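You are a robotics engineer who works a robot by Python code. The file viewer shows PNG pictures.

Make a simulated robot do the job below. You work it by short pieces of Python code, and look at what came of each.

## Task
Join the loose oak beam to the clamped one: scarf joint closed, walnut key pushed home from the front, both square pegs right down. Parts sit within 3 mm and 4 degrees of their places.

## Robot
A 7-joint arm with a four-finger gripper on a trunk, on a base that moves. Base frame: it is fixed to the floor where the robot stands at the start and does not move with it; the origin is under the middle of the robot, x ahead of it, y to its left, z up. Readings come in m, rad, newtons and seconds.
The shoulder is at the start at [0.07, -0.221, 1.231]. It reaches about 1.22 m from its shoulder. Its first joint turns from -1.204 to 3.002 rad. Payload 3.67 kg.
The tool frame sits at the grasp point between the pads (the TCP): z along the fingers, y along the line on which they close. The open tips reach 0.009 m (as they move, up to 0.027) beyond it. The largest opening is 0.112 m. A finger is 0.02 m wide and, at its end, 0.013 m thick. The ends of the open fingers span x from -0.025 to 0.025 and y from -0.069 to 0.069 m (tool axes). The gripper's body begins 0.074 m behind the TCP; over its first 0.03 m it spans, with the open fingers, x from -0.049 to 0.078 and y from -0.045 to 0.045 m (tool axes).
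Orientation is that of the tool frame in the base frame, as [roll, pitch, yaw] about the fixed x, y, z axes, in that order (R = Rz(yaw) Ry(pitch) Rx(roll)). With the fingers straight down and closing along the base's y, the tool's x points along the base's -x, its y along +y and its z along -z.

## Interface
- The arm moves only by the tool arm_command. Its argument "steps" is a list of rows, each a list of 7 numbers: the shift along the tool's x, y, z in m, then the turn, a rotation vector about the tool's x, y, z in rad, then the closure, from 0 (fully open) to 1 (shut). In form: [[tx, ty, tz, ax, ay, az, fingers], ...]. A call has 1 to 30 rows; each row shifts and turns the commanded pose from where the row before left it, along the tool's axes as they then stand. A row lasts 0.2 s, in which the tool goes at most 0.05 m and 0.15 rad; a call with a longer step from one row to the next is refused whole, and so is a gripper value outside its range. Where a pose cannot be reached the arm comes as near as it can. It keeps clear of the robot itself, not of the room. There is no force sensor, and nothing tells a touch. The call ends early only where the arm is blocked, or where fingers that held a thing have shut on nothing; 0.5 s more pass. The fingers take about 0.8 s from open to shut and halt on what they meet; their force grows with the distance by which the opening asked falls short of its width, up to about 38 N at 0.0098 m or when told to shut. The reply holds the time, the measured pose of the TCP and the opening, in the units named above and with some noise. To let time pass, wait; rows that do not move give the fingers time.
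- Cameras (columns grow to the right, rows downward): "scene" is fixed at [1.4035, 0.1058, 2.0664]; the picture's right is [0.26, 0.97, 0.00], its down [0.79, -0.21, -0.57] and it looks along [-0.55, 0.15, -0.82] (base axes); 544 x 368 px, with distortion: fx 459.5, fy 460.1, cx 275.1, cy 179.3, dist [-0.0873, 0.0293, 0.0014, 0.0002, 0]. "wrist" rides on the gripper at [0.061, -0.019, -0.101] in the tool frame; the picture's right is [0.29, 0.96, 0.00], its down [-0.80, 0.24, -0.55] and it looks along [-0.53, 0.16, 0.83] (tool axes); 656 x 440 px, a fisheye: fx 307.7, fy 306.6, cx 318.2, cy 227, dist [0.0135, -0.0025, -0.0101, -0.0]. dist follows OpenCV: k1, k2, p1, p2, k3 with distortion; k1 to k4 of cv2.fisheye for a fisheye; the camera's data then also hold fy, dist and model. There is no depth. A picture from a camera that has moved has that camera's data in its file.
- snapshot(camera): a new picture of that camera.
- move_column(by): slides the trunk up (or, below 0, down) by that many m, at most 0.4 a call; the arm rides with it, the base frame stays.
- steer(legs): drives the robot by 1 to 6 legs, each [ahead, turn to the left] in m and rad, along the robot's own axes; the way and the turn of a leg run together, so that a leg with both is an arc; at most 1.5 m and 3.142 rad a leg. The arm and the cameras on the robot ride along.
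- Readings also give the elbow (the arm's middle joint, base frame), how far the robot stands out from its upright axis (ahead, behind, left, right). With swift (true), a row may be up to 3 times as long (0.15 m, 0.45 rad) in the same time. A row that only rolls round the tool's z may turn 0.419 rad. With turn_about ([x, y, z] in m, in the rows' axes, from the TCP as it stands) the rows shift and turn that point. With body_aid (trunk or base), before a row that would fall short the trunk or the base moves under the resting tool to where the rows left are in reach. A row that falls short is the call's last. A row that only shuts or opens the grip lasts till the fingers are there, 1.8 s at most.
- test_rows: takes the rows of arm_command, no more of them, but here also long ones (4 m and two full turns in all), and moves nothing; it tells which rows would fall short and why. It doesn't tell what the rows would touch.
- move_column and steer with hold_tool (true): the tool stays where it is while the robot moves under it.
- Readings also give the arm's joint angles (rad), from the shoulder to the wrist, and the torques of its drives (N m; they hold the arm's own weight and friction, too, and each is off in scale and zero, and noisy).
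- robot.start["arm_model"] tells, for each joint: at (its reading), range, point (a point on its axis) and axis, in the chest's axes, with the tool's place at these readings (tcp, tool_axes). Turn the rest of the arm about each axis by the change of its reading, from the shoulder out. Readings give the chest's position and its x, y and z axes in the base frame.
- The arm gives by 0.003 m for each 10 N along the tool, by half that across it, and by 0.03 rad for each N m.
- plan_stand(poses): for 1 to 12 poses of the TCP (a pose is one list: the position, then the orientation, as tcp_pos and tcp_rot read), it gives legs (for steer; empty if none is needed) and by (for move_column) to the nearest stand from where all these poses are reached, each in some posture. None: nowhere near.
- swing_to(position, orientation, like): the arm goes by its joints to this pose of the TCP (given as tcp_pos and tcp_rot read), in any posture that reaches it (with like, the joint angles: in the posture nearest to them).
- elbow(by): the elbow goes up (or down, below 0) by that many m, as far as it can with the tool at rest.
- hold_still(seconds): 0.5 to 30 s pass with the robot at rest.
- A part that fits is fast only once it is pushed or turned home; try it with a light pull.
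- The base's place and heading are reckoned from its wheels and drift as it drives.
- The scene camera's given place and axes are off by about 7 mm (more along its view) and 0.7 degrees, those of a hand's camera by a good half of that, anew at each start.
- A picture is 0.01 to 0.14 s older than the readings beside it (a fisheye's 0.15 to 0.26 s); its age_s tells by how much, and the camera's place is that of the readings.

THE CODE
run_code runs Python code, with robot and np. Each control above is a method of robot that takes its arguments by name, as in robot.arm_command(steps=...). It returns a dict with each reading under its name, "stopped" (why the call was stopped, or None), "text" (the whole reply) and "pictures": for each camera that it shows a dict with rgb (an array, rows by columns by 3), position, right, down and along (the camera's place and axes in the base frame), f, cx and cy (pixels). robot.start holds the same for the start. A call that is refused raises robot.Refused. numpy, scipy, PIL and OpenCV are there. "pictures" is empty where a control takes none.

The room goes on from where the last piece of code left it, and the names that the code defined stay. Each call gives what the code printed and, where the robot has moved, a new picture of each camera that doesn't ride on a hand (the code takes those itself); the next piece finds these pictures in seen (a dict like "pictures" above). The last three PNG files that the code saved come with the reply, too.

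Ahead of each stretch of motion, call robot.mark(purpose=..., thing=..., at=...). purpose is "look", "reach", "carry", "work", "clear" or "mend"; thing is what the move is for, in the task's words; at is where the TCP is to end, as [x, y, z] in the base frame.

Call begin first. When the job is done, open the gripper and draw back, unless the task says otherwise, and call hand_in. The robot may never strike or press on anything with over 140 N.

Request:
begin()

```text
The code runs in /workdir/runs/start0.
t: 0.0
tcp_pos: [0.3317, 0.2907, 1.1569]
tcp_rot: [3.141, 0.001, 3.139]
finger_gap: 0.1121
joint angles: [2.079, -0.087, 1.576, 2.023, 2.018, 1.323, -1.086]
joint torques: [37.67, 8.26, 10.41, -7.16, -0.16, 0.15, -0.69]
elbow: [0.5201, -0.139, 1.4809]
trunk travel left (down, up): [-0.679, 0.161]
robot x, y, heading: [0.0025, -0.0016, -0.003]
stands out: [0.617, 0.28, 0.369, 0.3]
chest position: [-0.0016, 0.0007, 1.2311]
chest axes: [[1.0, 0.0, -0.0002], [0.0, 1.0, 0.0001], [0.0002, -0.0001, 1.0]]
at 0 s; pictures: scene
```

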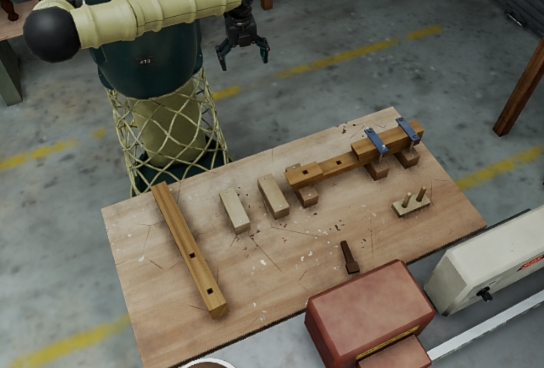

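```python
import cv2, json
from PIL import Image
print({k:v for k,v in robot.start.items() if k not in('pictures',)})
r=robot.snapshot(camera='scene'); p=r['pictures']['scene']
print({k:v for k,v in p.items() if k!='rgb'})
S0=p
Image.fromarray(p['rgb']).resize((1632,1104),Image.BICUBIC).save('s0.png')
r=robot.snapshot(camera='wrist'); p=r['pictures']['wrist']; W0=p
print({k:v for k,v in p.items() if k!='rgb'})
Image.fromarray(p['rgb']).resize((1312,880),Image.BICUBIC).save('w0.png')
```

```text
{'stopped': None, 'text': 't: 0.0\ntcp_pos: [0.3317, 0.2907, 1.1569]\ntcp_rot: [3.141, 0.001, 3.139]\nfinger_gap: 0.1121\njoint angles: [2.079, -0.087, 1.576, 2.023, 2.018, 1.323, -1.086]\njoint torques: [37.67, 8.26, 10.41, -7.16, -0.16, 0.15, -0.69]\nelbow: [0.5201, -0.139, 1.4809]\ntrunk travel left (down, up): [-0.679, 0.161]\nrobot x, y, heading: [0.0025, -0.0016, -0.003]\nstands out: [0.617, 0.28, 0.369, 0.3]\nchest position: [-0.0016, 0.0007, 1.2311]\nchest axes: [[1.0, 0.0, -0.0002], [0.0, 1.0, 0.0001], [0.0002, -0.0001, 1.0]]', 't': 0.0, 'tcp_pos': [0.3317, 0.2907, 1.1569], 'tcp_rot': [3.141, 0.001, 3.139], 'finger_gap': 0.1121, 'joint angles': [2.079, -0.087, 1.576, 2.023, 2.018, 1.323, -1.086], 'joint torques': [37.67, 8.26, 10.41, -7.16, -0.16, 0.15, -0.69], 'elbow': [0.5201, -0.139, 1.4809], 'trunk travel left (down, up)': [-0.679, 0.161], 'robot x, y, heading': [0.0025, -0.0016, -0.003], 'stands out': [0.617, 0.28, 0.369, 0.3], 'chest position': [-0.0016, 0.0007, 1.2311], 'chest axes': [[1.0, 0.0, -0.0002], [0.0, 1.0, 0.0001], [0.0002, -0.0001, 1.0]], 'arm_model': {'at': [2.07781, -0.08692, 1.57638, 2.02319, 2.01673, 1.32313, -1.08559], 'range': [[-1.15192, 2.96706], [-0.40143, 2.56563], [-2.56563, 2.56563], [0.03491, 2.51327], [-2.86234, 2.86234], [-2.00713, 2.00713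], [-3.00197, 3.00197]], 'point': [[0.0698, -0.1361, 0.0001], [0.0698, -0.2214, 0.0001], [0.2057, -0.2079, 0.0756], [0.5198, -0.1398, 0.2504], [0.4778, 0.0107, 0.2281], [0.3305, 0.2908, 0.1481], [0.3306, 0.2908, 0.0931]], 'axis': [[0.0, -1.0, 0.0001], [0.4857, 0.0, -0.8741], [0.8708, 0.0868, 0.4839], [-0.4853, -0.0055, 0.8743], [-0.4513, 0.8581, -0.245], [-0.885, -0.4656, -0.0008], [0.0007, 0.0004, -1.0]], 'slides': [False, False, False, False, False, False, False], 'tcp': [0.3307, 0.2909, -0.0734], 'tool_axes': [[-1.0, 0.0009, -0.0007], [0.0009, 1.0, 0.0004], [0.0007, 0.0004, -1.0]]}}
{'position': array([1.4035, 0.1058, 2.0664]), 'right': array([0.2601, 0.9656, 0.    ]), 'down': array([ 0.7923, -0.2134, -0.5716]), 'along': array([-0.5519,  0.1487, -0.8206]), 'f': 459.5, 'cx': 275.1, 'cy': 179.3, 'fy': 460.1, 'dist': array([-0.0873,  0.0293,  0.0014,  0.0002,  0.    ]), 'model': 'radial', 'age_s': 0.093}
{'position': array([0.2693, 0.2716, 1.2573]), 'right': array([-2.866e-01,  9.581e-01, -4.000e-04]), 'down': array([0.7968, 0.2386, 0.5551]), 'along': array([ 0.532 ,  0.1588, -0.8317]), 'f': 307.7, 'cx': 318.2, 'cy': 227.0, 'fy': 306.6, 'dist': array([ 0.0135, -0.0025, -0.0101, -0.    ]), 'model': 'fisheye', 'age_s': 0.211}
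at 0 s; pictures: s0.png, w0.png
```

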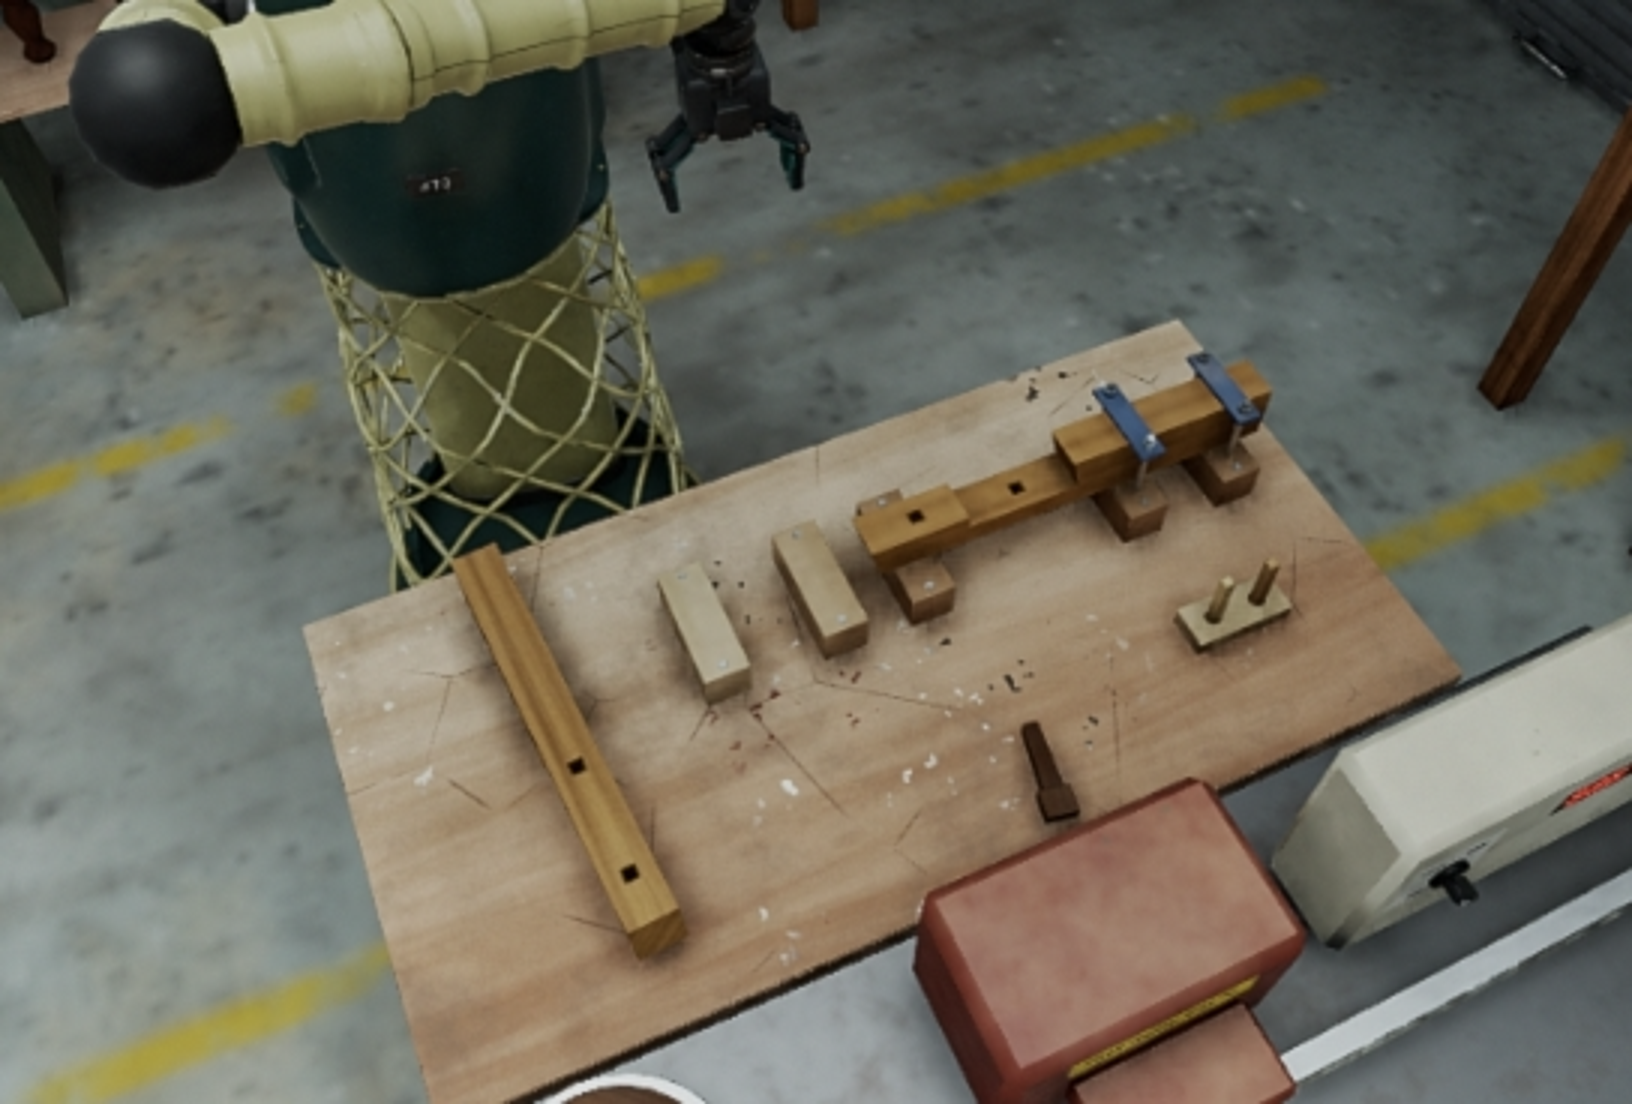

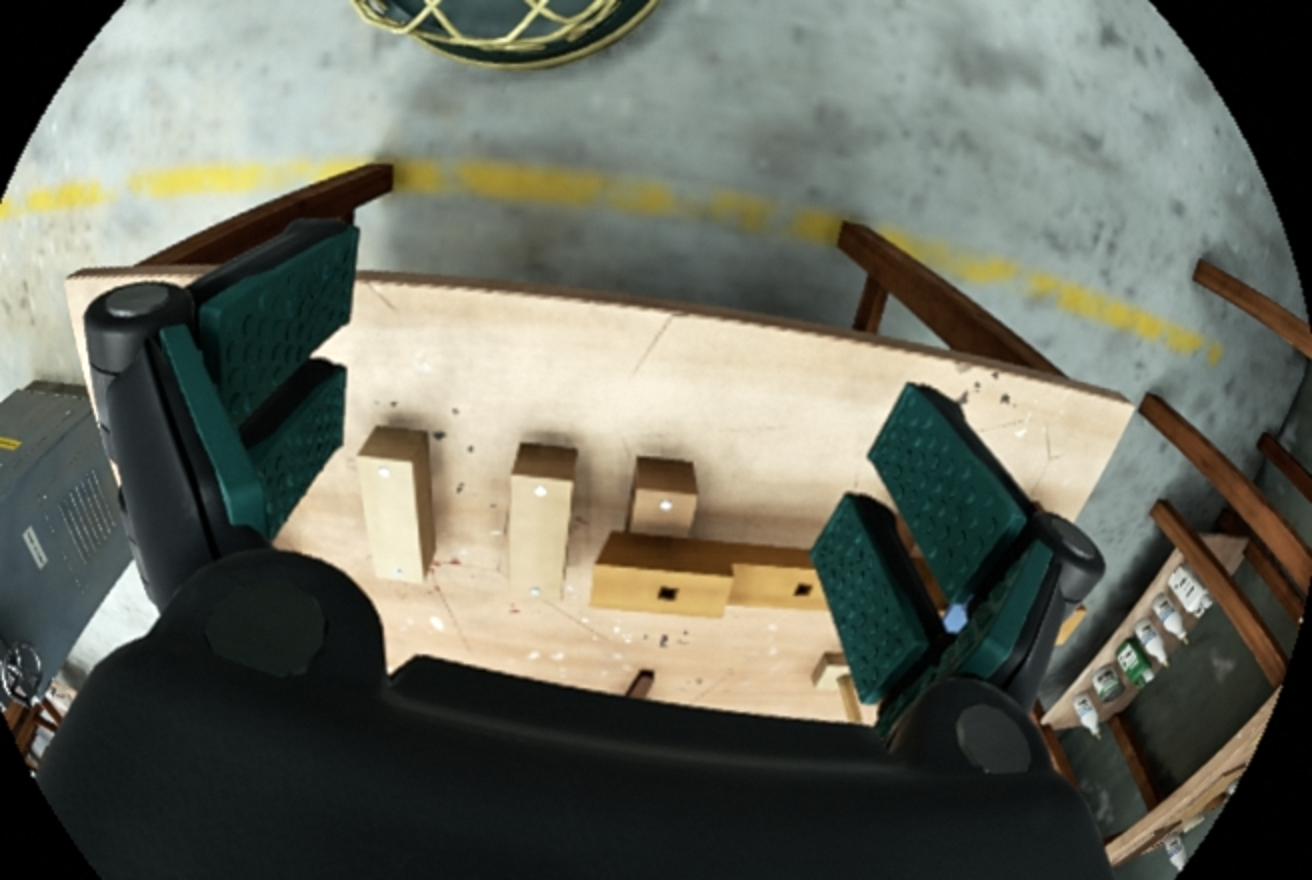

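```python
from scipy.spatial.transform import Rotation as Rot
from scipy.optimize import least_squares
from PIL import ImageDraw
def snap(cam,n=4):
    ps=[robot.snapshot(camera=cam) for _ in range(n)]
    p=dict(ps[-1]['pictures'][cam])
    p['rgb']=np.mean([q['pictures'][cam]['rgb'].astype(float) for q in ps],0).round().astype(np.uint8)
    for k in('position','right','down','along'):
        p[k]=np.mean([q['pictures'][cam][k] for q in ps],0)
    if 'tcp_pos' in ps[-1]:
        p['tcp']=np.mean([q['tcp_pos'] for q in ps],0)
        p['R']=Rot.from_euler('xyz',[q['tcp_rot'] for q in ps]).mean().as_matrix()
    return p
def camR(p):
    M=np.array([p['right'],p['down'],p['along']]).T
    U,_,Vt=np.linalg.svd(M); return U@Vt
def Kof(p): return np.array([[p['f'],0,p['cx']],[0,p['fy'],p['cy']],[0,0,1.]])
def proj(p,P):
    P=np.atleast_2d(np.array(P,float)); Q=(P-p['position'])@camR(p)
    d=np.array(p['dist'],float)
    if p['model']=='fisheye':
        rr=np.hypot(Q[:,0],Q[:,1]); th=np.arctan2(rr,Q[:,2]); td=th*(1+d[0]*th**2+d[1]*th**4+d[2]*th**6+d[3]*th**8)
        s=td/np.maximum(rr,1e-12)
        return np.c_[p['f']*Q[:,0]*s+p['cx'],p['fy']*Q[:,1]*s+p['cy']]
    return cv2.projectPoints(Q.reshape(-1,1,3),np.zeros(3),np.zeros(3),Kof(p),d)[0].reshape(-1,2)
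def ray(p,uv):
    uv=np.array(uv,float).reshape(-1,1,2); d=np.array(p['dist'],float)
    if p['model']=='fisheye':
        x=(uv[:,0,0]-p['cx'])/p['f']; y=(uv[:,0,1]-p['cy'])/p['fy']; td=np.hypot(x,y); th=td.copy()
        for _ in range(20): th=td/(1+d[0]*th**2+d[1]*th**4+d[2]*th**6+d[3]*th**8)
        s=np.sin(th)/np.maximum(td,1e-12); v=np.c_[x*s,y*s,np.cos(th)]
    else:
        n=cv2.undistortPoints(uv,Kof(p),d).reshape(-1,2); v=np.c_[n,np.ones(len(n))]
    v=v@camR(p).T; return v/np.linalg.norm(v,axis=1,keepdims=True)
def onz(p,uv,z):
    v=ray(p,uv); return p['position']+v*((z-p['position'][2])/v[:,2])[:,None]
def tri(obs):
    A=np.zeros((3,3));b=np.zeros(3)
    for p,uv in obs:
        v=ray(p,uv)[0];M=np.eye(3)-np.outer(v,v);A+=M;b+=M@p['position']
    X=np.linalg.solve(A,b)
    return X,[np.round(proj(p,X)[0]-uv,1) for p,uv in obs]
def crop(p,box,s,name,step=10,pts=None,lines=None,gamma=1.0):
    x0,y0,x1,y1=box
    a=p['rgb'][y0:y1,x0:x1]
    if gamma!=1: a=(255*(a/255.)**gamma).astype(np.uint8)
    im=Image.fromarray(a).resize(((x1-x0)*s,(y1-y0)*s),Image.BICUBIC); d=ImageDraw.Draw(im)
    f=lambda u,v:((u-x0+.5)*s,(v-y0+.5)*s)
    for u in range(-(-x0//step)*step,x1,step):
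        X=f(u,0)[0]; d.line([X,0,X,8],fill=(255,255,0)); d.text((X+2,8),str(u),fill=(255,255,0))
        for v in range(-(-y0//step)*step,y1,step):
            Y=f(u,v)[1]; d.point([(X,Y),(X-1,Y),(X,Y-1),(X-1,Y-1)],fill=(0,255,255))
    for v in range(-(-y0//step)*step,y1,step):
        Y=f(0,v)[1]; d.line([0,Y,8,Y],fill=(255,255,0)); d.text((10,Y-5),str(v),fill=(255,255,0))
    if pts is not None:
        for u,v in pts:
            X,Y=f(u,v); d.ellipse([X-3,Y-3,X+3,Y+3],outline=(255,0,0))
    if lines is not None:
        for L in lines:
            d.line([f(u,v) for u,v in L],fill=(255,0,0))
    im.save(name)
np.set_printoptions(precision=4,suppress=True,linewidth=150)
S0=snap('scene',10); W0=snap('wrist',6)
print(W0.keys())
crop(S0,(270,105,440,230),8,'a.png',gamma=0.8)
crop(S0,(135,165,305,330),7,'b.png',gamma=0.8)
crop(W0,(160,190,450,370),5,'c.png')
```

```text
dict_keys(['position', 'right', 'down', 'along', 'f', 'cx', 'cy', 'fy', 'dist', 'model', 'age_s', 'rgb'])
at 0 s; pictures: a.png, b.png, c.png
```

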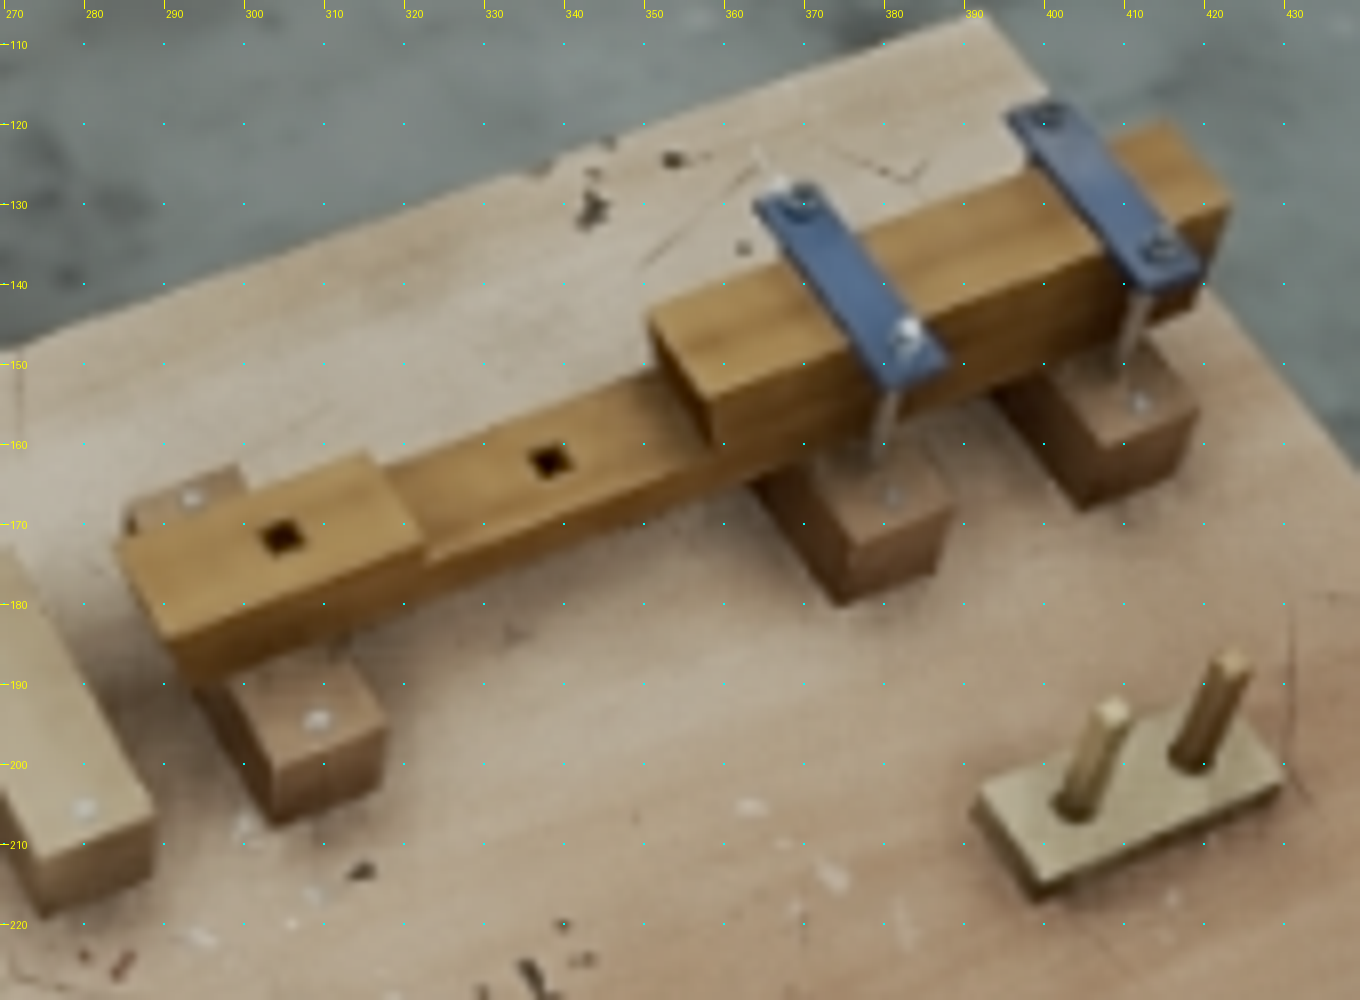

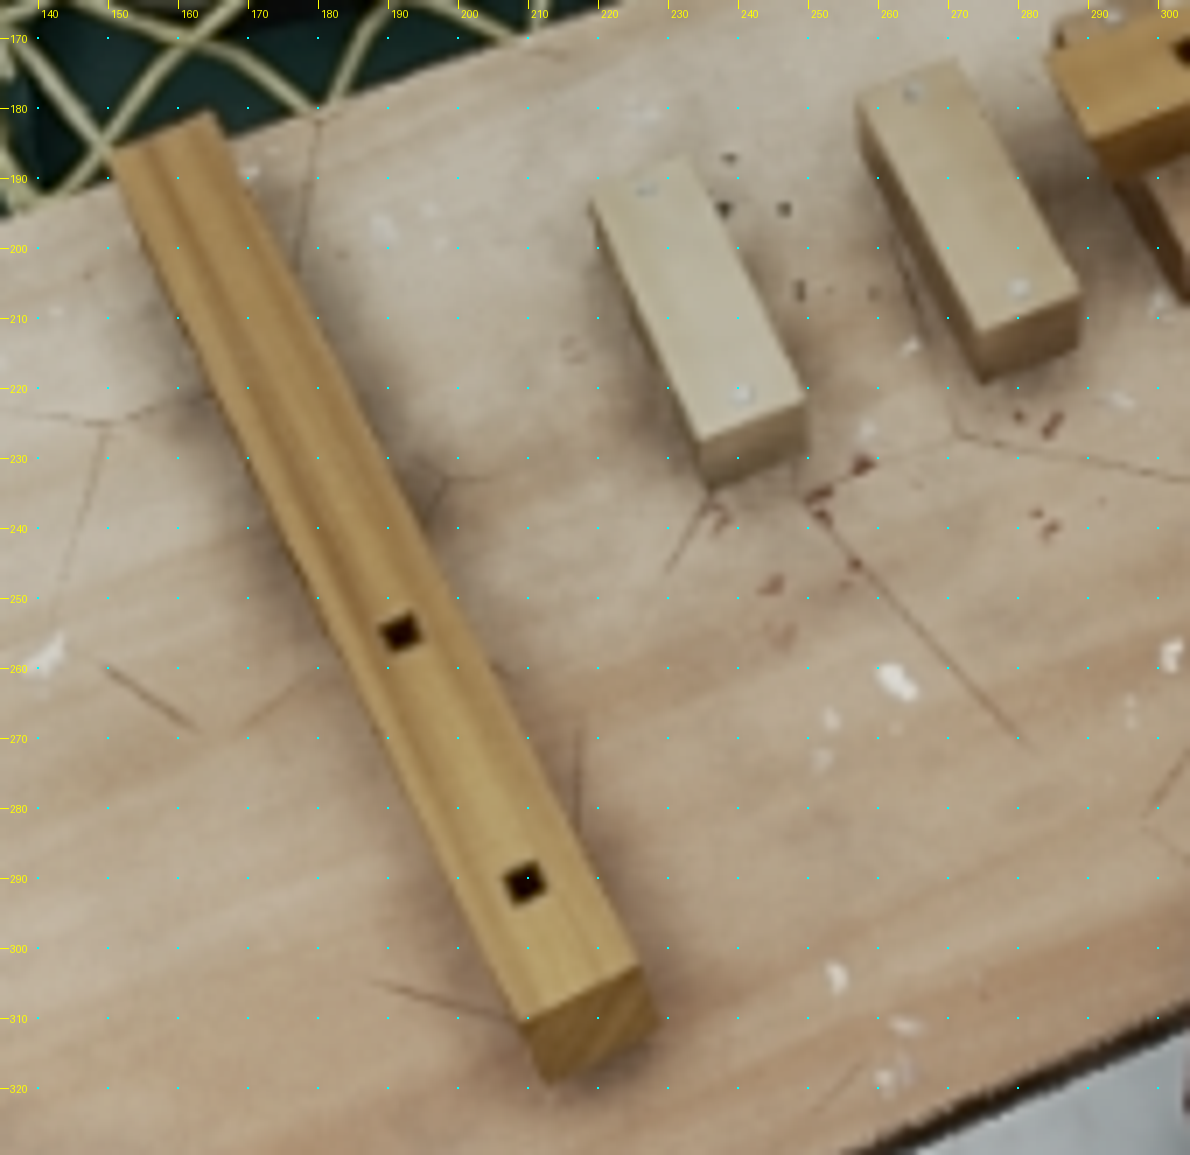

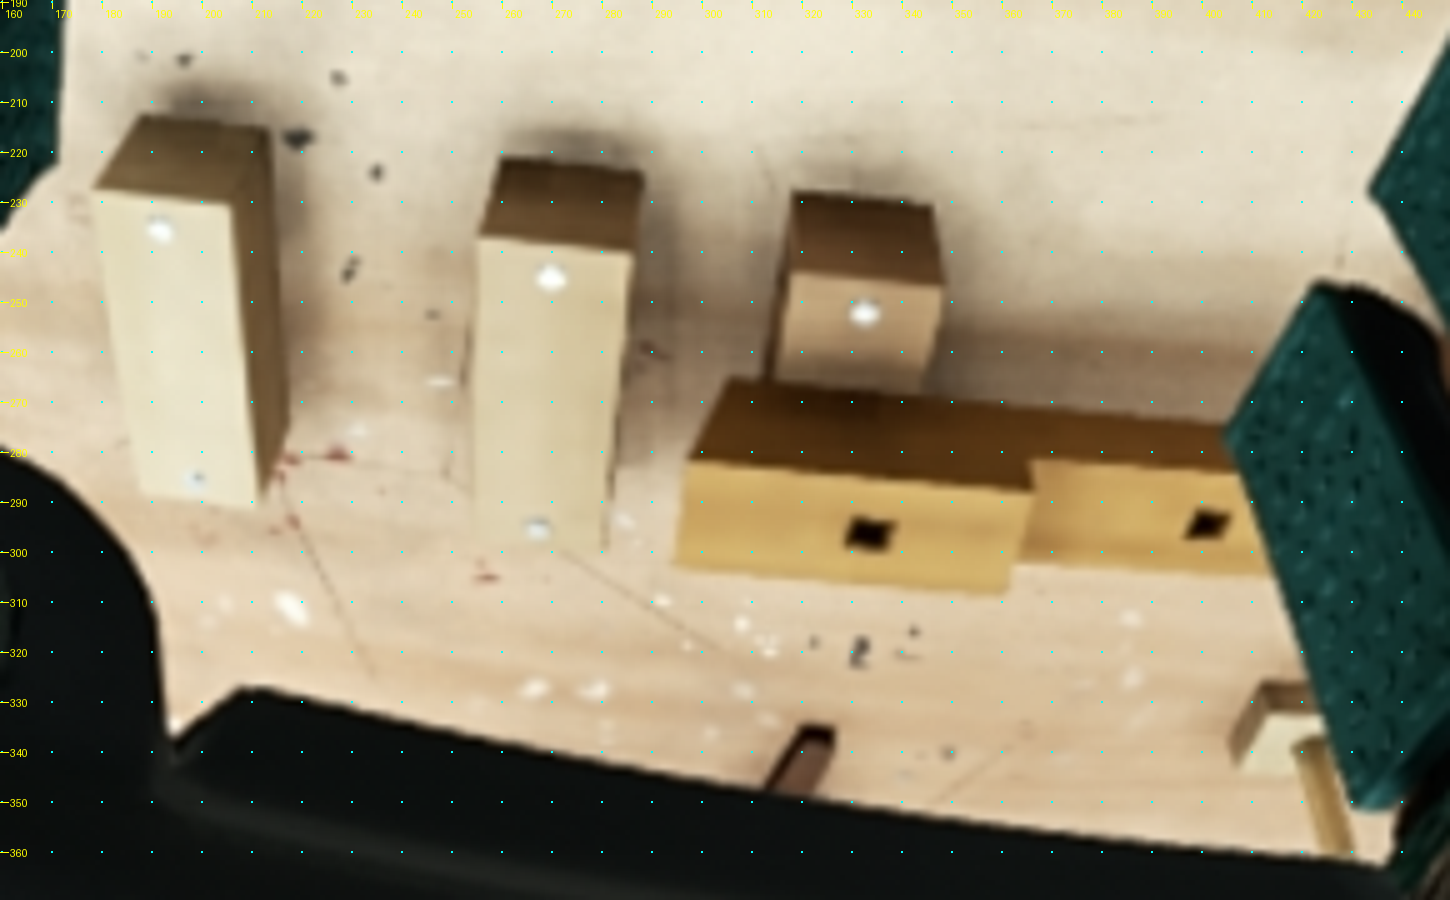

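```python
C={'b1n':((226.7,191.8),(191.6,235.8)),'b1f':((240.5,220.7),(199,285.2)),'b2n':((264.7,178),(269.7,245.1)),'b2f':((280,205.5),(267.3,295.3)),
'b3n':((293.5,166.7),(332.5,252.3)),'h1':((304.8,171.6),(333.6,296.5)),'h2':((338.1,162.1),(401,294.3)),
'd1':((238,194.4),(219.2,217.2)),'d2':((246.5,194.4),(235,224)),'d3':((238.7,187.2),(227.2,205.2)),'w':((262.5,262),(218,311)),'r':((257.8,231),(227,280.5)),'d4':((336,226.5),(331.7,320)),
'tipN':((284,173),(297.5,281.5)),'tipF':((290.5,184.5),(294,302.7)),'stN':((315.2,161),(366,288)),'stF':((322.3,172),(361.3,308.5))}
for k,(a,b) in C.items(): print(k,*tri([(S0,a),(W0,b)]))
crop(S0,(320,225,380,285),16,'a.png',gamma=0.6,step=5)
print(robot.snapshot(camera='wrist').keys())
```

```text
b1n [0.5991 0.1578 0.864 ] [array([-2.4, -0.1]), array([4.1, 1.6])]
b1f [0.7127 0.1765 0.8649] [array([-2.5,  0.1]), array([3.7, 1.3])]
b2n [0.5797 0.2875 0.8619] [array([-1.8,  0.4]), array([3.3, 1.2])]
b2f [0.6943 0.3061 0.8657] [array([-2. ,  0.5]), array([3.2, 1.2])]
b3n [0.563  0.389  0.8636] [array([-1.5,  0.6]), array([3.1, 1.1])]
h1 [0.6203 0.4079 0.9062] [array([-1.4,  0.7]), array([2.8, 1. ])]
h2 [0.6012 0.5279 0.889 ] [array([-1. ,  0.7]), array([2.1, 0.8])]
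d1 [0.5848 0.1924 0.8131] [array([-2.7,  0.1]), array([4.6, 1.8])]
d2 [0.5917 0.2207 0.8114] [array([-2.2,  0.2]), array([3.7, 1.5])]
d3 [0.5572 0.202  0.8115] [array([-2.3,  0.1]), array([4. , 1.6])]
w [0.8389 0.2114 0.8162] [array([-2.6,  0.3]), array([3.2, 1.2])]
r [0.7339 0.2229 0.8146] [array([-2.5,  0.3]), array([3.6, 1.3])]
d4 [0.7851 0.4626 0.8167] [array([-1.6,  0.7]), array([2.2, 0.8])]
tipN [0.6062 0.3435 0.9036] [array([-1.8,  0.6]), array([3.4, 1.3])]
tipF [0.6547 0.3501 0.906 ] [array([-1.9,  0.7]), array([3.4, 1.3])]
stN [0.5884 0.4529 0.9044] [array([-1.2,  0.7]), array([2.6, 1. ])]
stF [0.6359 0.462  0.9064] [array([-0.8,  0.5]), array([1.6, 0.6])]
dict_keys(['stopped', 'text', 'taken', 'pictures'])
at 0 s; pictures: a.png
```

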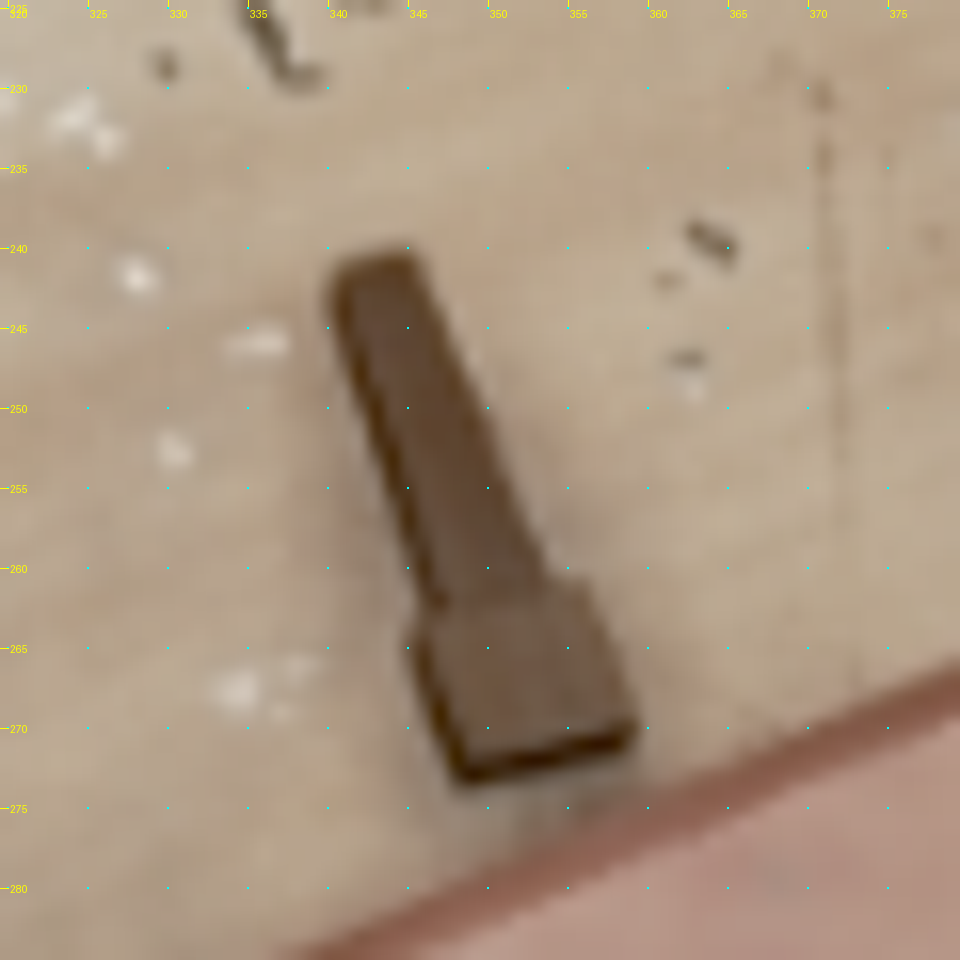

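```python
zt=0.813
print('beam top corners',onz(S0,[(150.3,186),(164.7,180.3),(226,302.3),(208.3,310.3)],zt+0.065))
print('beam holes',onz(S0,[(191.7,254.9),(209.4,290.6)],zt+0.065))
print('tip bottom',onz(S0,[(228.5,311),(213,319.5)],zt+0.025))
print('key',onz(S0,[(343,241),(347.5,262.5),(353.5,261),(348.5,271.5),(359,269.3)],zt+0.013))
print('peg base',onz(S0,[(404,205),(418.3,199)],zt+0.02))
for z in(0.88,0.89,0.9): print('peg top',onz(S0,[(408.7,193.3),(423.5,187)],z))
print('table',onz(S0,[(101,209),(392.5,106.5),(487,224),(190,360)],zt))
print('shoulder top',onz(S0,[(350.3,143.5),(357.8,154.2),(415.5,119.5),(423.3,129.5)],0.929))
for z in (0.9,1.0,1.1,1.2): print('red',onz(S0,[(308,298),(398,260),(434,312),(340,360)],z))
print(robot.snapshot(camera='wrist')['text'])
for i in range(4): print(robot.snapshot(camera='wrist')['pictures']['wrist']['position'])
crop(S0,(270,190,544,368),5,'a.png',gamma=0.7,step=20)
```

```text
beam top corners [[ 0.5268 -0.0639  0.878 ]
 [ 0.5169 -0.0171  0.878 ]
 [ 0.9561  0.0905  0.878 ]
 [ 0.9657  0.0405  0.878 ]]
beam holes [[0.7948 0.0244 0.878 ]
 [0.9124 0.0536 0.878 ]]
tip bottom [[0.9669 0.0915 0.838 ]
 [0.9794 0.0459 0.838 ]]
key [[0.8412 0.4695 0.826 ]
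 [0.9111 0.4584 0.826 ]
 [0.9113 0.4771 0.826 ]
 [0.9386 0.4515 0.826 ]
 [0.9403 0.4834 0.826 ]]
peg base [[0.7757 0.698  0.833 ]
 [0.7671 0.7522 0.833 ]]
peg top [[0.7642 0.7074 0.88  ]
 [0.7548 0.7628 0.88  ]]
peg top [[0.7696 0.7023 0.89  ]
 [0.7602 0.7573 0.89  ]]
peg top [[0.775  0.6972 0.9   ]
 [0.7657 0.7517 0.9   ]]
table [[ 0.5267 -0.2387  0.813 ]
 [ 0.3527  0.8473  0.813 ]
 [ 0.9009  0.9364  0.813 ]
 [ 1.0625 -0.0352  0.813 ]]
shoulder top [[0.5664 0.5805 0.929 ]
 [0.6133 0.5881 0.929 ]
 [0.525  0.83   0.929 ]
 [0.5723 0.836  0.929 ]]
red [[1.0089 0.3019 0.9   ]
 [0.9709 0.5758 0.9   ]
 [1.1337 0.6082 0.9   ]
 [1.1815 0.3306 0.9   ]]
red [[1.0427 0.2851 1.    ]
 [1.008  0.5355 1.    ]
 [1.1568 0.5651 1.    ]
 [1.2005 0.3113 1.    ]]
red [[1.0766 0.2682 1.1   ]
 [1.0451 0.4952 1.1   ]
 [1.18   0.522  1.1   ]
 [1.2196 0.2921 1.1   ]]
red [[1.1104 0.2514 1.2   ]
 [1.0822 0.4549 1.2   ]
 [1.2031 0.479  1.2   ]
 [1.2386 0.2728 1.2   ]]
taken
[0.2693 0.2716 1.2573]
[0.2693 0.2716 1.2573]
[0.2693 0.2716 1.2573]
[0.2693 0.2716 1.2573]
at 0 s; pictures: a.png
```

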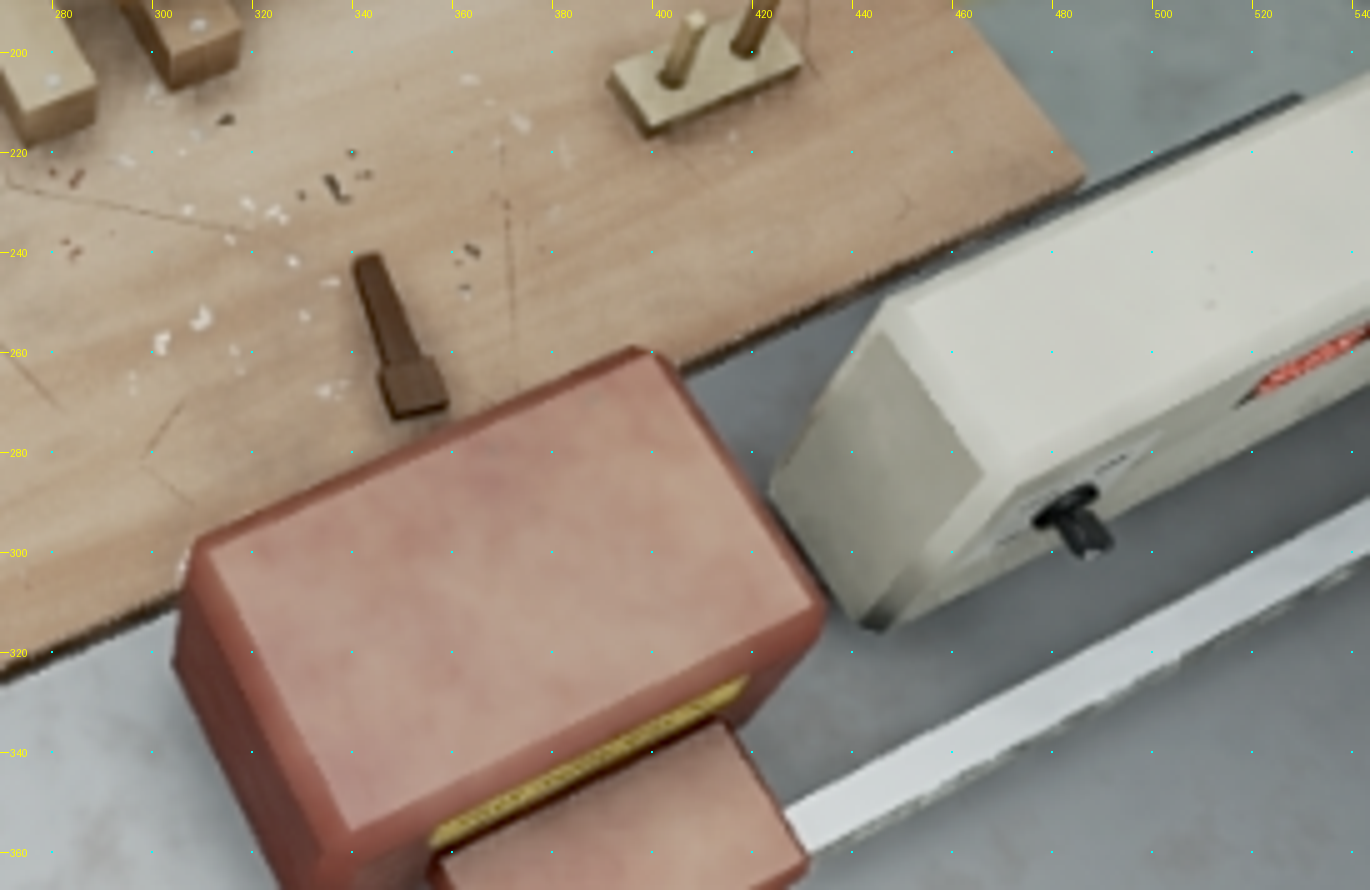

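```python
d2r=np.pi/180
def P6(x,y,z,yaw): return [x,y,z,np.pi,0,float((yaw*d2r+np.pi)%(2*np.pi)-np.pi)]
poses=[P6(.71,.005,.86,13.7),P6(.635,.31,.91,99),P6(.635,.31,1.0,99),P6(.925,.467,.835,-2),P6(.925,.467,1.0,-2),P6(.48,.445,.91,189),P6(.57,.46,.91,189),P6(.775,.697,.9,99),P6(.766,.752,.9,99),P6(.766,.752,1.03,99),P6(.62,.408,1.03,99),P6(.60,.528,.95,99)]
print(robot.plan_stand(poses=poses))
AM=robot.start['arm_model']; q0=np.array(AM['at']); AX=np.array(AM['axis']); AX/=np.linalg.norm(AX,axis=1,keepdims=True); PT=np.array(AM['point']); RG=np.array(AM['range'])
def fk(q,allp=False):
    R=np.eye(3); t=np.zeros(3); pts=[]
    for i in range(7):
        pts.append(R@PT[i]+t)
        Ri=Rot.from_rotvec(AX[i]*(q[i]-q0[i])).as_matrix(); ti=PT[i]-Ri@PT[i]
        t=R@ti+t; R=R@Ri
    p=R@np.array(AM['tcp'])+t; Rt=R@np.array(AM['tool_axes']).T
    return (p,Rt,np.array(pts)) if allp else (p,Rt)
print(fk(np.zeros(7),True))
```

```text
{'stopped': None, 'text': 'legs: [[0.0, 1.19], [0.4039, 0.0], [0.0, -1.19]]\nby: 0.0', 'legs': [[0.0, 1.19], [0.4039, 0.0], [0.0, -1.19]], 'by': 0.0, 'pictures': {}}
(array([ 0.07  , -0.2214, -1.2214]), array([[-1.    ,  0.0001,  0.0004],
       [ 0.0001,  1.    ,  0.    ],
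       [-0.0004,  0.    , -1.    ]]), array([[ 0.0698, -0.1361,  0.0001],
       [ 0.0698, -0.2214,  0.0001],
       [ 0.0698, -0.2215, -0.1559],
       [ 0.0332, -0.2215, -0.52  ],
       [ 0.0698, -0.2215, -0.6735],
       [ 0.0699, -0.2215, -0.9999],
       [ 0.0699, -0.2214, -1.0549]]))
at 0 s; pictures: scene
```

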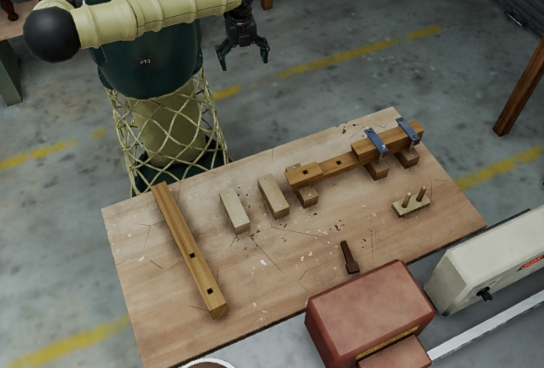

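```python
def Rdown(yaw): return Rot.from_euler('xyz',[np.pi,0,yaw*d2r]).as_matrix()
def ikstep(q,p,R,it=30):
    q=q.copy()
    for _ in range(it):
        pc,Rc=fk(q); e=np.r_[p-pc,Rot.from_matrix(R@Rc.T).as_rotvec()]
        if np.linalg.norm(e)<1e-4: break
        J=np.zeros((6,7))
        for i in range(7):
            qq=q.copy();qq[i]+=1e-5;p2,R2=fk(qq);J[:,i]=np.r_[p2-pc,Rot.from_matrix(R2@Rc.T).as_rotvec()]/1e-5
        q+=J.T@np.linalg.solve(J@J.T+1e-4*np.eye(6),e)
    return q,np.linalg.norm(e)
def sim(B,h,seq,zc=1.231):
    Rb=Rot.from_euler('z',h).as_matrix(); c=np.array([B[0],B[1],zc]); q=q0.copy()
    cur=np.r_[Rb@fk(q)[0]+c,180+h/d2r]; print('start',cur)
    for s in seq:
        s=np.array(s,float)
        for a in np.linspace(0,1,12)[1:]:
            w=cur+(s-cur)*a; q,e=ikstep(q,Rb.T@(w[:3]-c),Rb.T@Rdown(w[3]))
        cur=s; print(s,q.round(2),'margin %.2f'%np.min(np.minimum(q-RG[:,0],RG[:,1]-q)),'elbow',(Rb@fk(q,True)[2][3]+c).round(2),round(e,3))
seq=[(.5,.5,1.04,150),(.62,.25,1.02,80),(.71,.005,.97,13.7),(.71,.005,.86,13.7),(.71,.005,1.0,13.7),(.635,.31,1,99),(.635,.31,.91,99),(.925,.467,1.0,-2),(.925,.467,.835,-2),(.925,.467,1.0,-2),(.48,.445,1,189),(.48,.445,.91,189),(.57,.46,.91,189),(.766,.752,1.03,99),(.766,.752,.9,99),(.62,.408,1.03,99),(.60,.528,.95,99)]
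sim((.05,.34),.16,seq)
```

```text
start [  0.3301   0.6799   1.1576 189.1673]
[  0.5    0.5    1.04 150.  ] [ 2.02  0.33  1.23  2.23  1.81  1.17 -0.68] margin 0.28 elbow [0.63 0.07 1.44] 0.0
[ 0.62  0.25  1.02 80.  ] [2.15 0.87 0.92 2.29 1.74 1.2  0.04] margin 0.22 elbow [ 0.52 -0.19  1.41] 0.0
[ 0.71   0.005  0.97  13.7  ] [2.24 1.27 0.72 2.08 1.63 1.3  0.64] margin 0.44 elbow [ 0.38 -0.33  1.32] 0.0
[ 0.71   0.005  0.86  13.7  ] [2.06 1.21 0.66 2.03 1.52 1.1  0.67] margin 0.48 elbow [ 0.42 -0.31  1.3 ] 0.0
[ 0.71   0.005  1.    13.7  ] [2.28 1.28 0.73 2.08 1.66 1.35 0.63] margin 0.43 elbow [ 0.38 -0.33  1.32] 0.0
[ 0.635  0.31   1.    99.   ] [ 2.08  0.73  0.96  2.22  1.73  1.15 -0.23] margin 0.30 elbow [ 0.57 -0.13  1.41] 0.0
[ 0.635  0.31   0.91  99.   ] [ 1.95  0.69  0.89  2.2   1.57  1.06 -0.16] margin 0.32 elbow [ 0.6  -0.11  1.37] 0.0
[ 0.925  0.467  1.    -2.   ] [1.9  0.28 0.99 1.3  2.03 1.21 1.04] margin 0.68 elbow [0.65 0.1  1.38] 0.0
[ 0.925  0.467  0.835 -2.   ] [1.71 0.23 0.92 1.23 1.95 1.05 1.05] margin 0.63 elbow [0.67 0.12 1.28] 0.0
[ 0.925  0.467  1.    -2.   ] [1.9  0.28 0.99 1.3  2.03 1.21 1.04] margin 0.68 elbow [0.65 0.1  1.38] 0.0
[  0.48    0.445   1.    189.   ] [ 1.93  0.43  1.22  2.36  1.67  1.21 -1.29] margin 0.16 elbow [0.64 0.02 1.39] 0.0
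[  0.48    0.445   0.91  189.   ] [ 1.81  0.39  1.1   2.33  1.47  1.15 -1.23] margin 0.18 elbow [0.66 0.05 1.33] 0.0
[  0.57   0.46   0.91 189.  ] [ 1.81  0.42  1.1   2.16  1.55  1.14 -1.45] margin 0.36 elbow [0.66 0.03 1.33] 0.0
[ 0.766  0.752  1.03  99.   ] [ 1.82 -0.1   1.23  1.18  1.95  1.34 -0.37] margin 0.30 elbow [0.63 0.3  1.35] 0.0
[ 0.766  0.752  0.9   99.   ] [ 1.69 -0.13  1.14  1.16  1.87  1.22 -0.36] margin 0.27 elbow [0.64 0.31 1.28] 0.0
[ 0.62   0.408  1.03  99.   ] [ 2.05  0.54  1.09  2.15  1.81  1.18 -0.11] margin 0.36 elbow [ 0.61 -0.04  1.43] 0.0
[ 0.6    0.528  0.95  99.   ] [1.92 0.28 1.09 2.01 1.73 1.09 0.04] margin 0.50 elbow [0.65 0.1  1.39] 0.0
at 0 s; pictures: none, as the robot has not moved
```

```python
robot.mark(purpose='reach',thing='loose oak beam',at=[0.33,0.68,1.157])
r=robot.steer(legs=[[0,1.42],[0.345,0],[0,-1.26]]); print(r['text']); last=r
W1=snap('wrist',6); print({k:v for k,v in W1.items() if k!='rgb'})
crop(W1,(0,0,656,440),2,'a.png',step=50)
```

```text
t: 8.9
tcp_pos: [0.3674, 0.6652, 1.1561]
tcp_rot: [-3.141, -0.001, -3.048]
finger_gap: 0.1121
joint angles: [2.077, -0.087, 1.576, 2.023, 2.016, 1.323, -1.086]
joint torques: [37.76, 8.79, 10.47, -6.87, -0.09, 0.22, -0.69]
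elbow: [0.5954, 0.2512, 1.4812]
trunk travel left (down, up): [-0.679, 0.161]
robot x, y, heading: [0.0665, 0.3424, 0.093]
stands out: [0.617, 0.28, 0.37, 0.3]
chest position: [0.066, 0.3443, 1.2311]
chest axes: [[0.9956, 0.0937, -0.0001], [-0.0937, 0.9956, -0.0003], [0.0001, 0.0004, 1.0]]
{'position': array([0.3076, 0.6397, 1.2565]), 'right': array([-0.3761,  0.9266,  0.001 ]), 'down': array([0.7703, 0.312 , 0.5561]), 'along': array([ 0.515 ,  0.2099, -0.8311]), 'f': 307.7, 'cx': 318.2, 'cy': 227.0, 'fy': 306.6, 'dist': array([ 0.0135, -0.0025, -0.0101, -0.    ]), 'model': 'fisheye', 'age_s': 0.207}
at 9 s; pictures: scene, a.png
```

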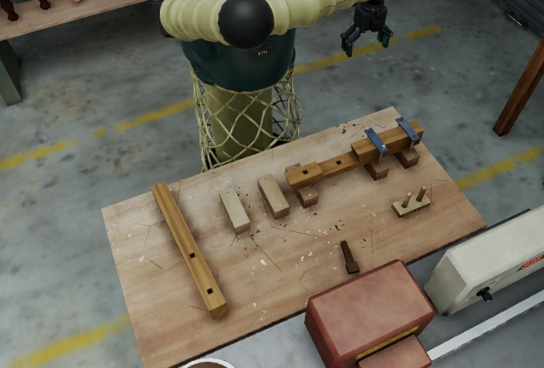

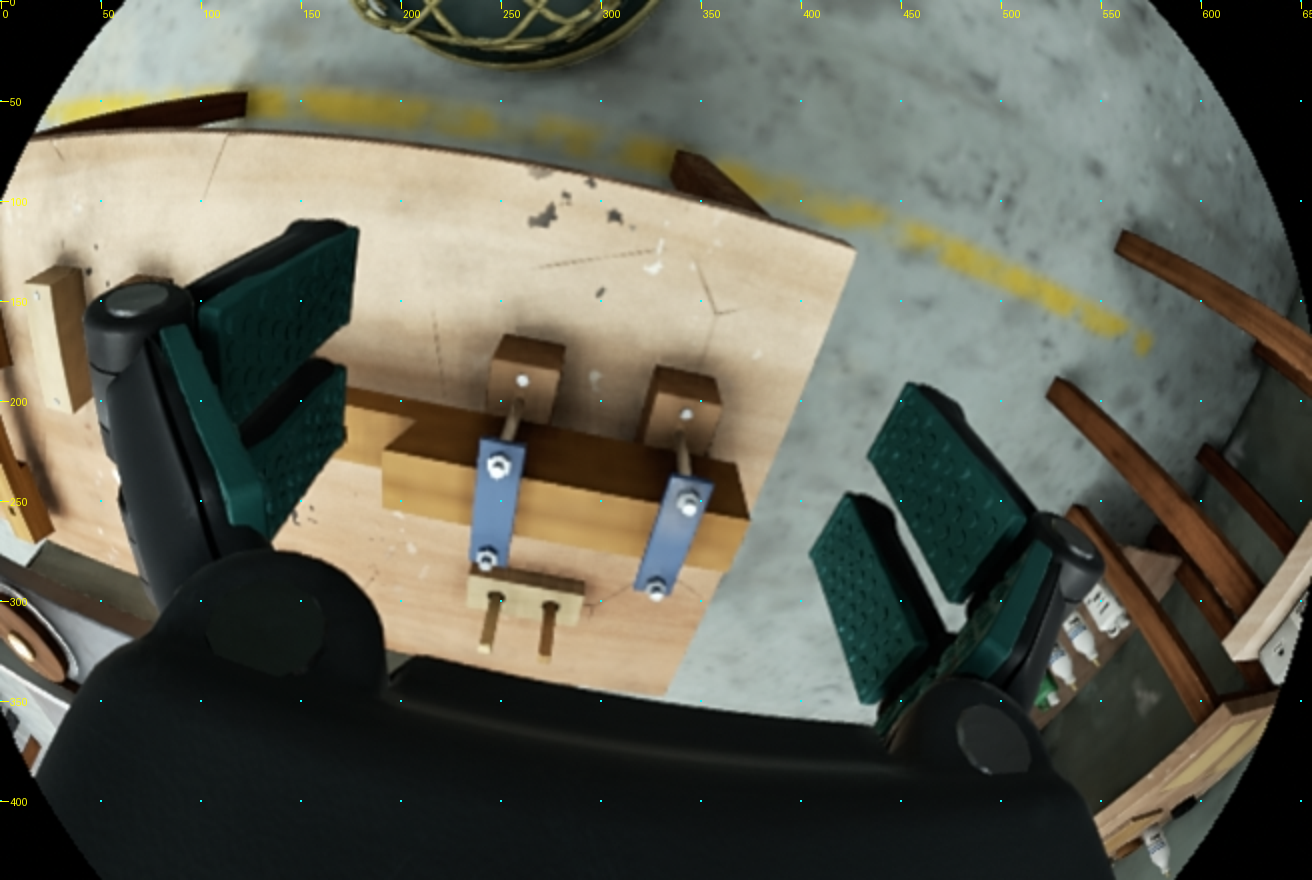

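```python
def Rof(r): return Rot.from_euler('xyz',r['tcp_rot']).as_matrix()
W1['tcp']=np.array(last['tcp_pos']);W1['R']=Rof(last);W1['r']=last
W0['tcp']=np.array(robot.start['tcp_pos']);W0['R']=Rof(robot.start)
for W in (W0,W1): print(W['R'].T@(W['position']-W['tcp']),(W['R'].T@camR(W)).T.ravel())
mt=W1['R'].T@(W1['position']-W1['tcp']); mR=W1['R'].T@camR(W1)
def vcam(p,R,base=None):
    c=dict(base or W1); c['position']=np.array(p)+R@mt; M=R@mR; c['right'],c['down'],c['along']=M.T; return c
JL=[[(0.6062,0.3435,.905),(0.6547,0.3501,.905),(0.6359,0.462,.905),(0.5884,0.4529,.905),(0.6062,0.3435,.905),(0.604,0.355,.863),(0.525,0.83,.863),(0.525,0.83,.929),(0.5664,0.5805,.929),(0.6133,0.5881,.929),(0.5664,0.5805,.929),(0.565,0.592,.889),(0.5884,0.4529,.889),(0.5884,0.4529,.905)],
[(0.5268,-0.0639,0.878),(0.5169,-0.0171,0.878),(0.9561,0.0905,0.878),(0.9657,0.0405,0.878),(0.5268,-0.0639,0.878)],[(0.5169,-0.0171,0.813),(0.73,0.035,0.813),(0.72,0.033,0.85),(0.845,0.063,.85),(0.845,0.063,.838),(0.9669,0.0915,0.838)]]
def dens(L,n=8):
    L=np.array(L); return np.vstack([np.linspace(a,b,n) for a,b in zip(L[:-1],L[1:])])
def preview(poses,Ls,name='a.png',base=None):
    ims=[]
    for x,y,z,yaw in poses:
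        c=vcam((x,y,z),Rdown(yaw),base); im=Image.fromarray(c['rgb']); d=ImageDraw.Draw(im)
        for L in Ls: d.line([tuple(u) for u in proj(c,dens(L))],fill=(255,0,0),width=2)
        d.text((250,420),str((x,y,z,yaw))); ims.append(np.array(im))
    while len(ims)%2: ims.append(ims[-1]*0)
    Image.fromarray(np.vstack([np.hstack(ims[i:i+2]) for i in range(0,len(ims),2)])).save(name)
preview([(.47,.52,1.06,165),(.48,.52,1.03,160),(.54,.37,1.03,120),(.56,.33,1.02,100),(.65,.17,1.02,60),(.68,.12,1.0,45)],JL)
```

```text
[ 0.0622 -0.0192 -0.1005] [ 0.2891  0.9573  0.0007 -0.7967  0.241  -0.5542 -0.5307  0.1597  0.8324]
[ 0.062  -0.0199 -0.1003] [ 0.2878  0.9577 -0.0013 -0.7955  0.2383 -0.5571 -0.5332  0.1614  0.8305]
at 9 s; pictures: a.png
```

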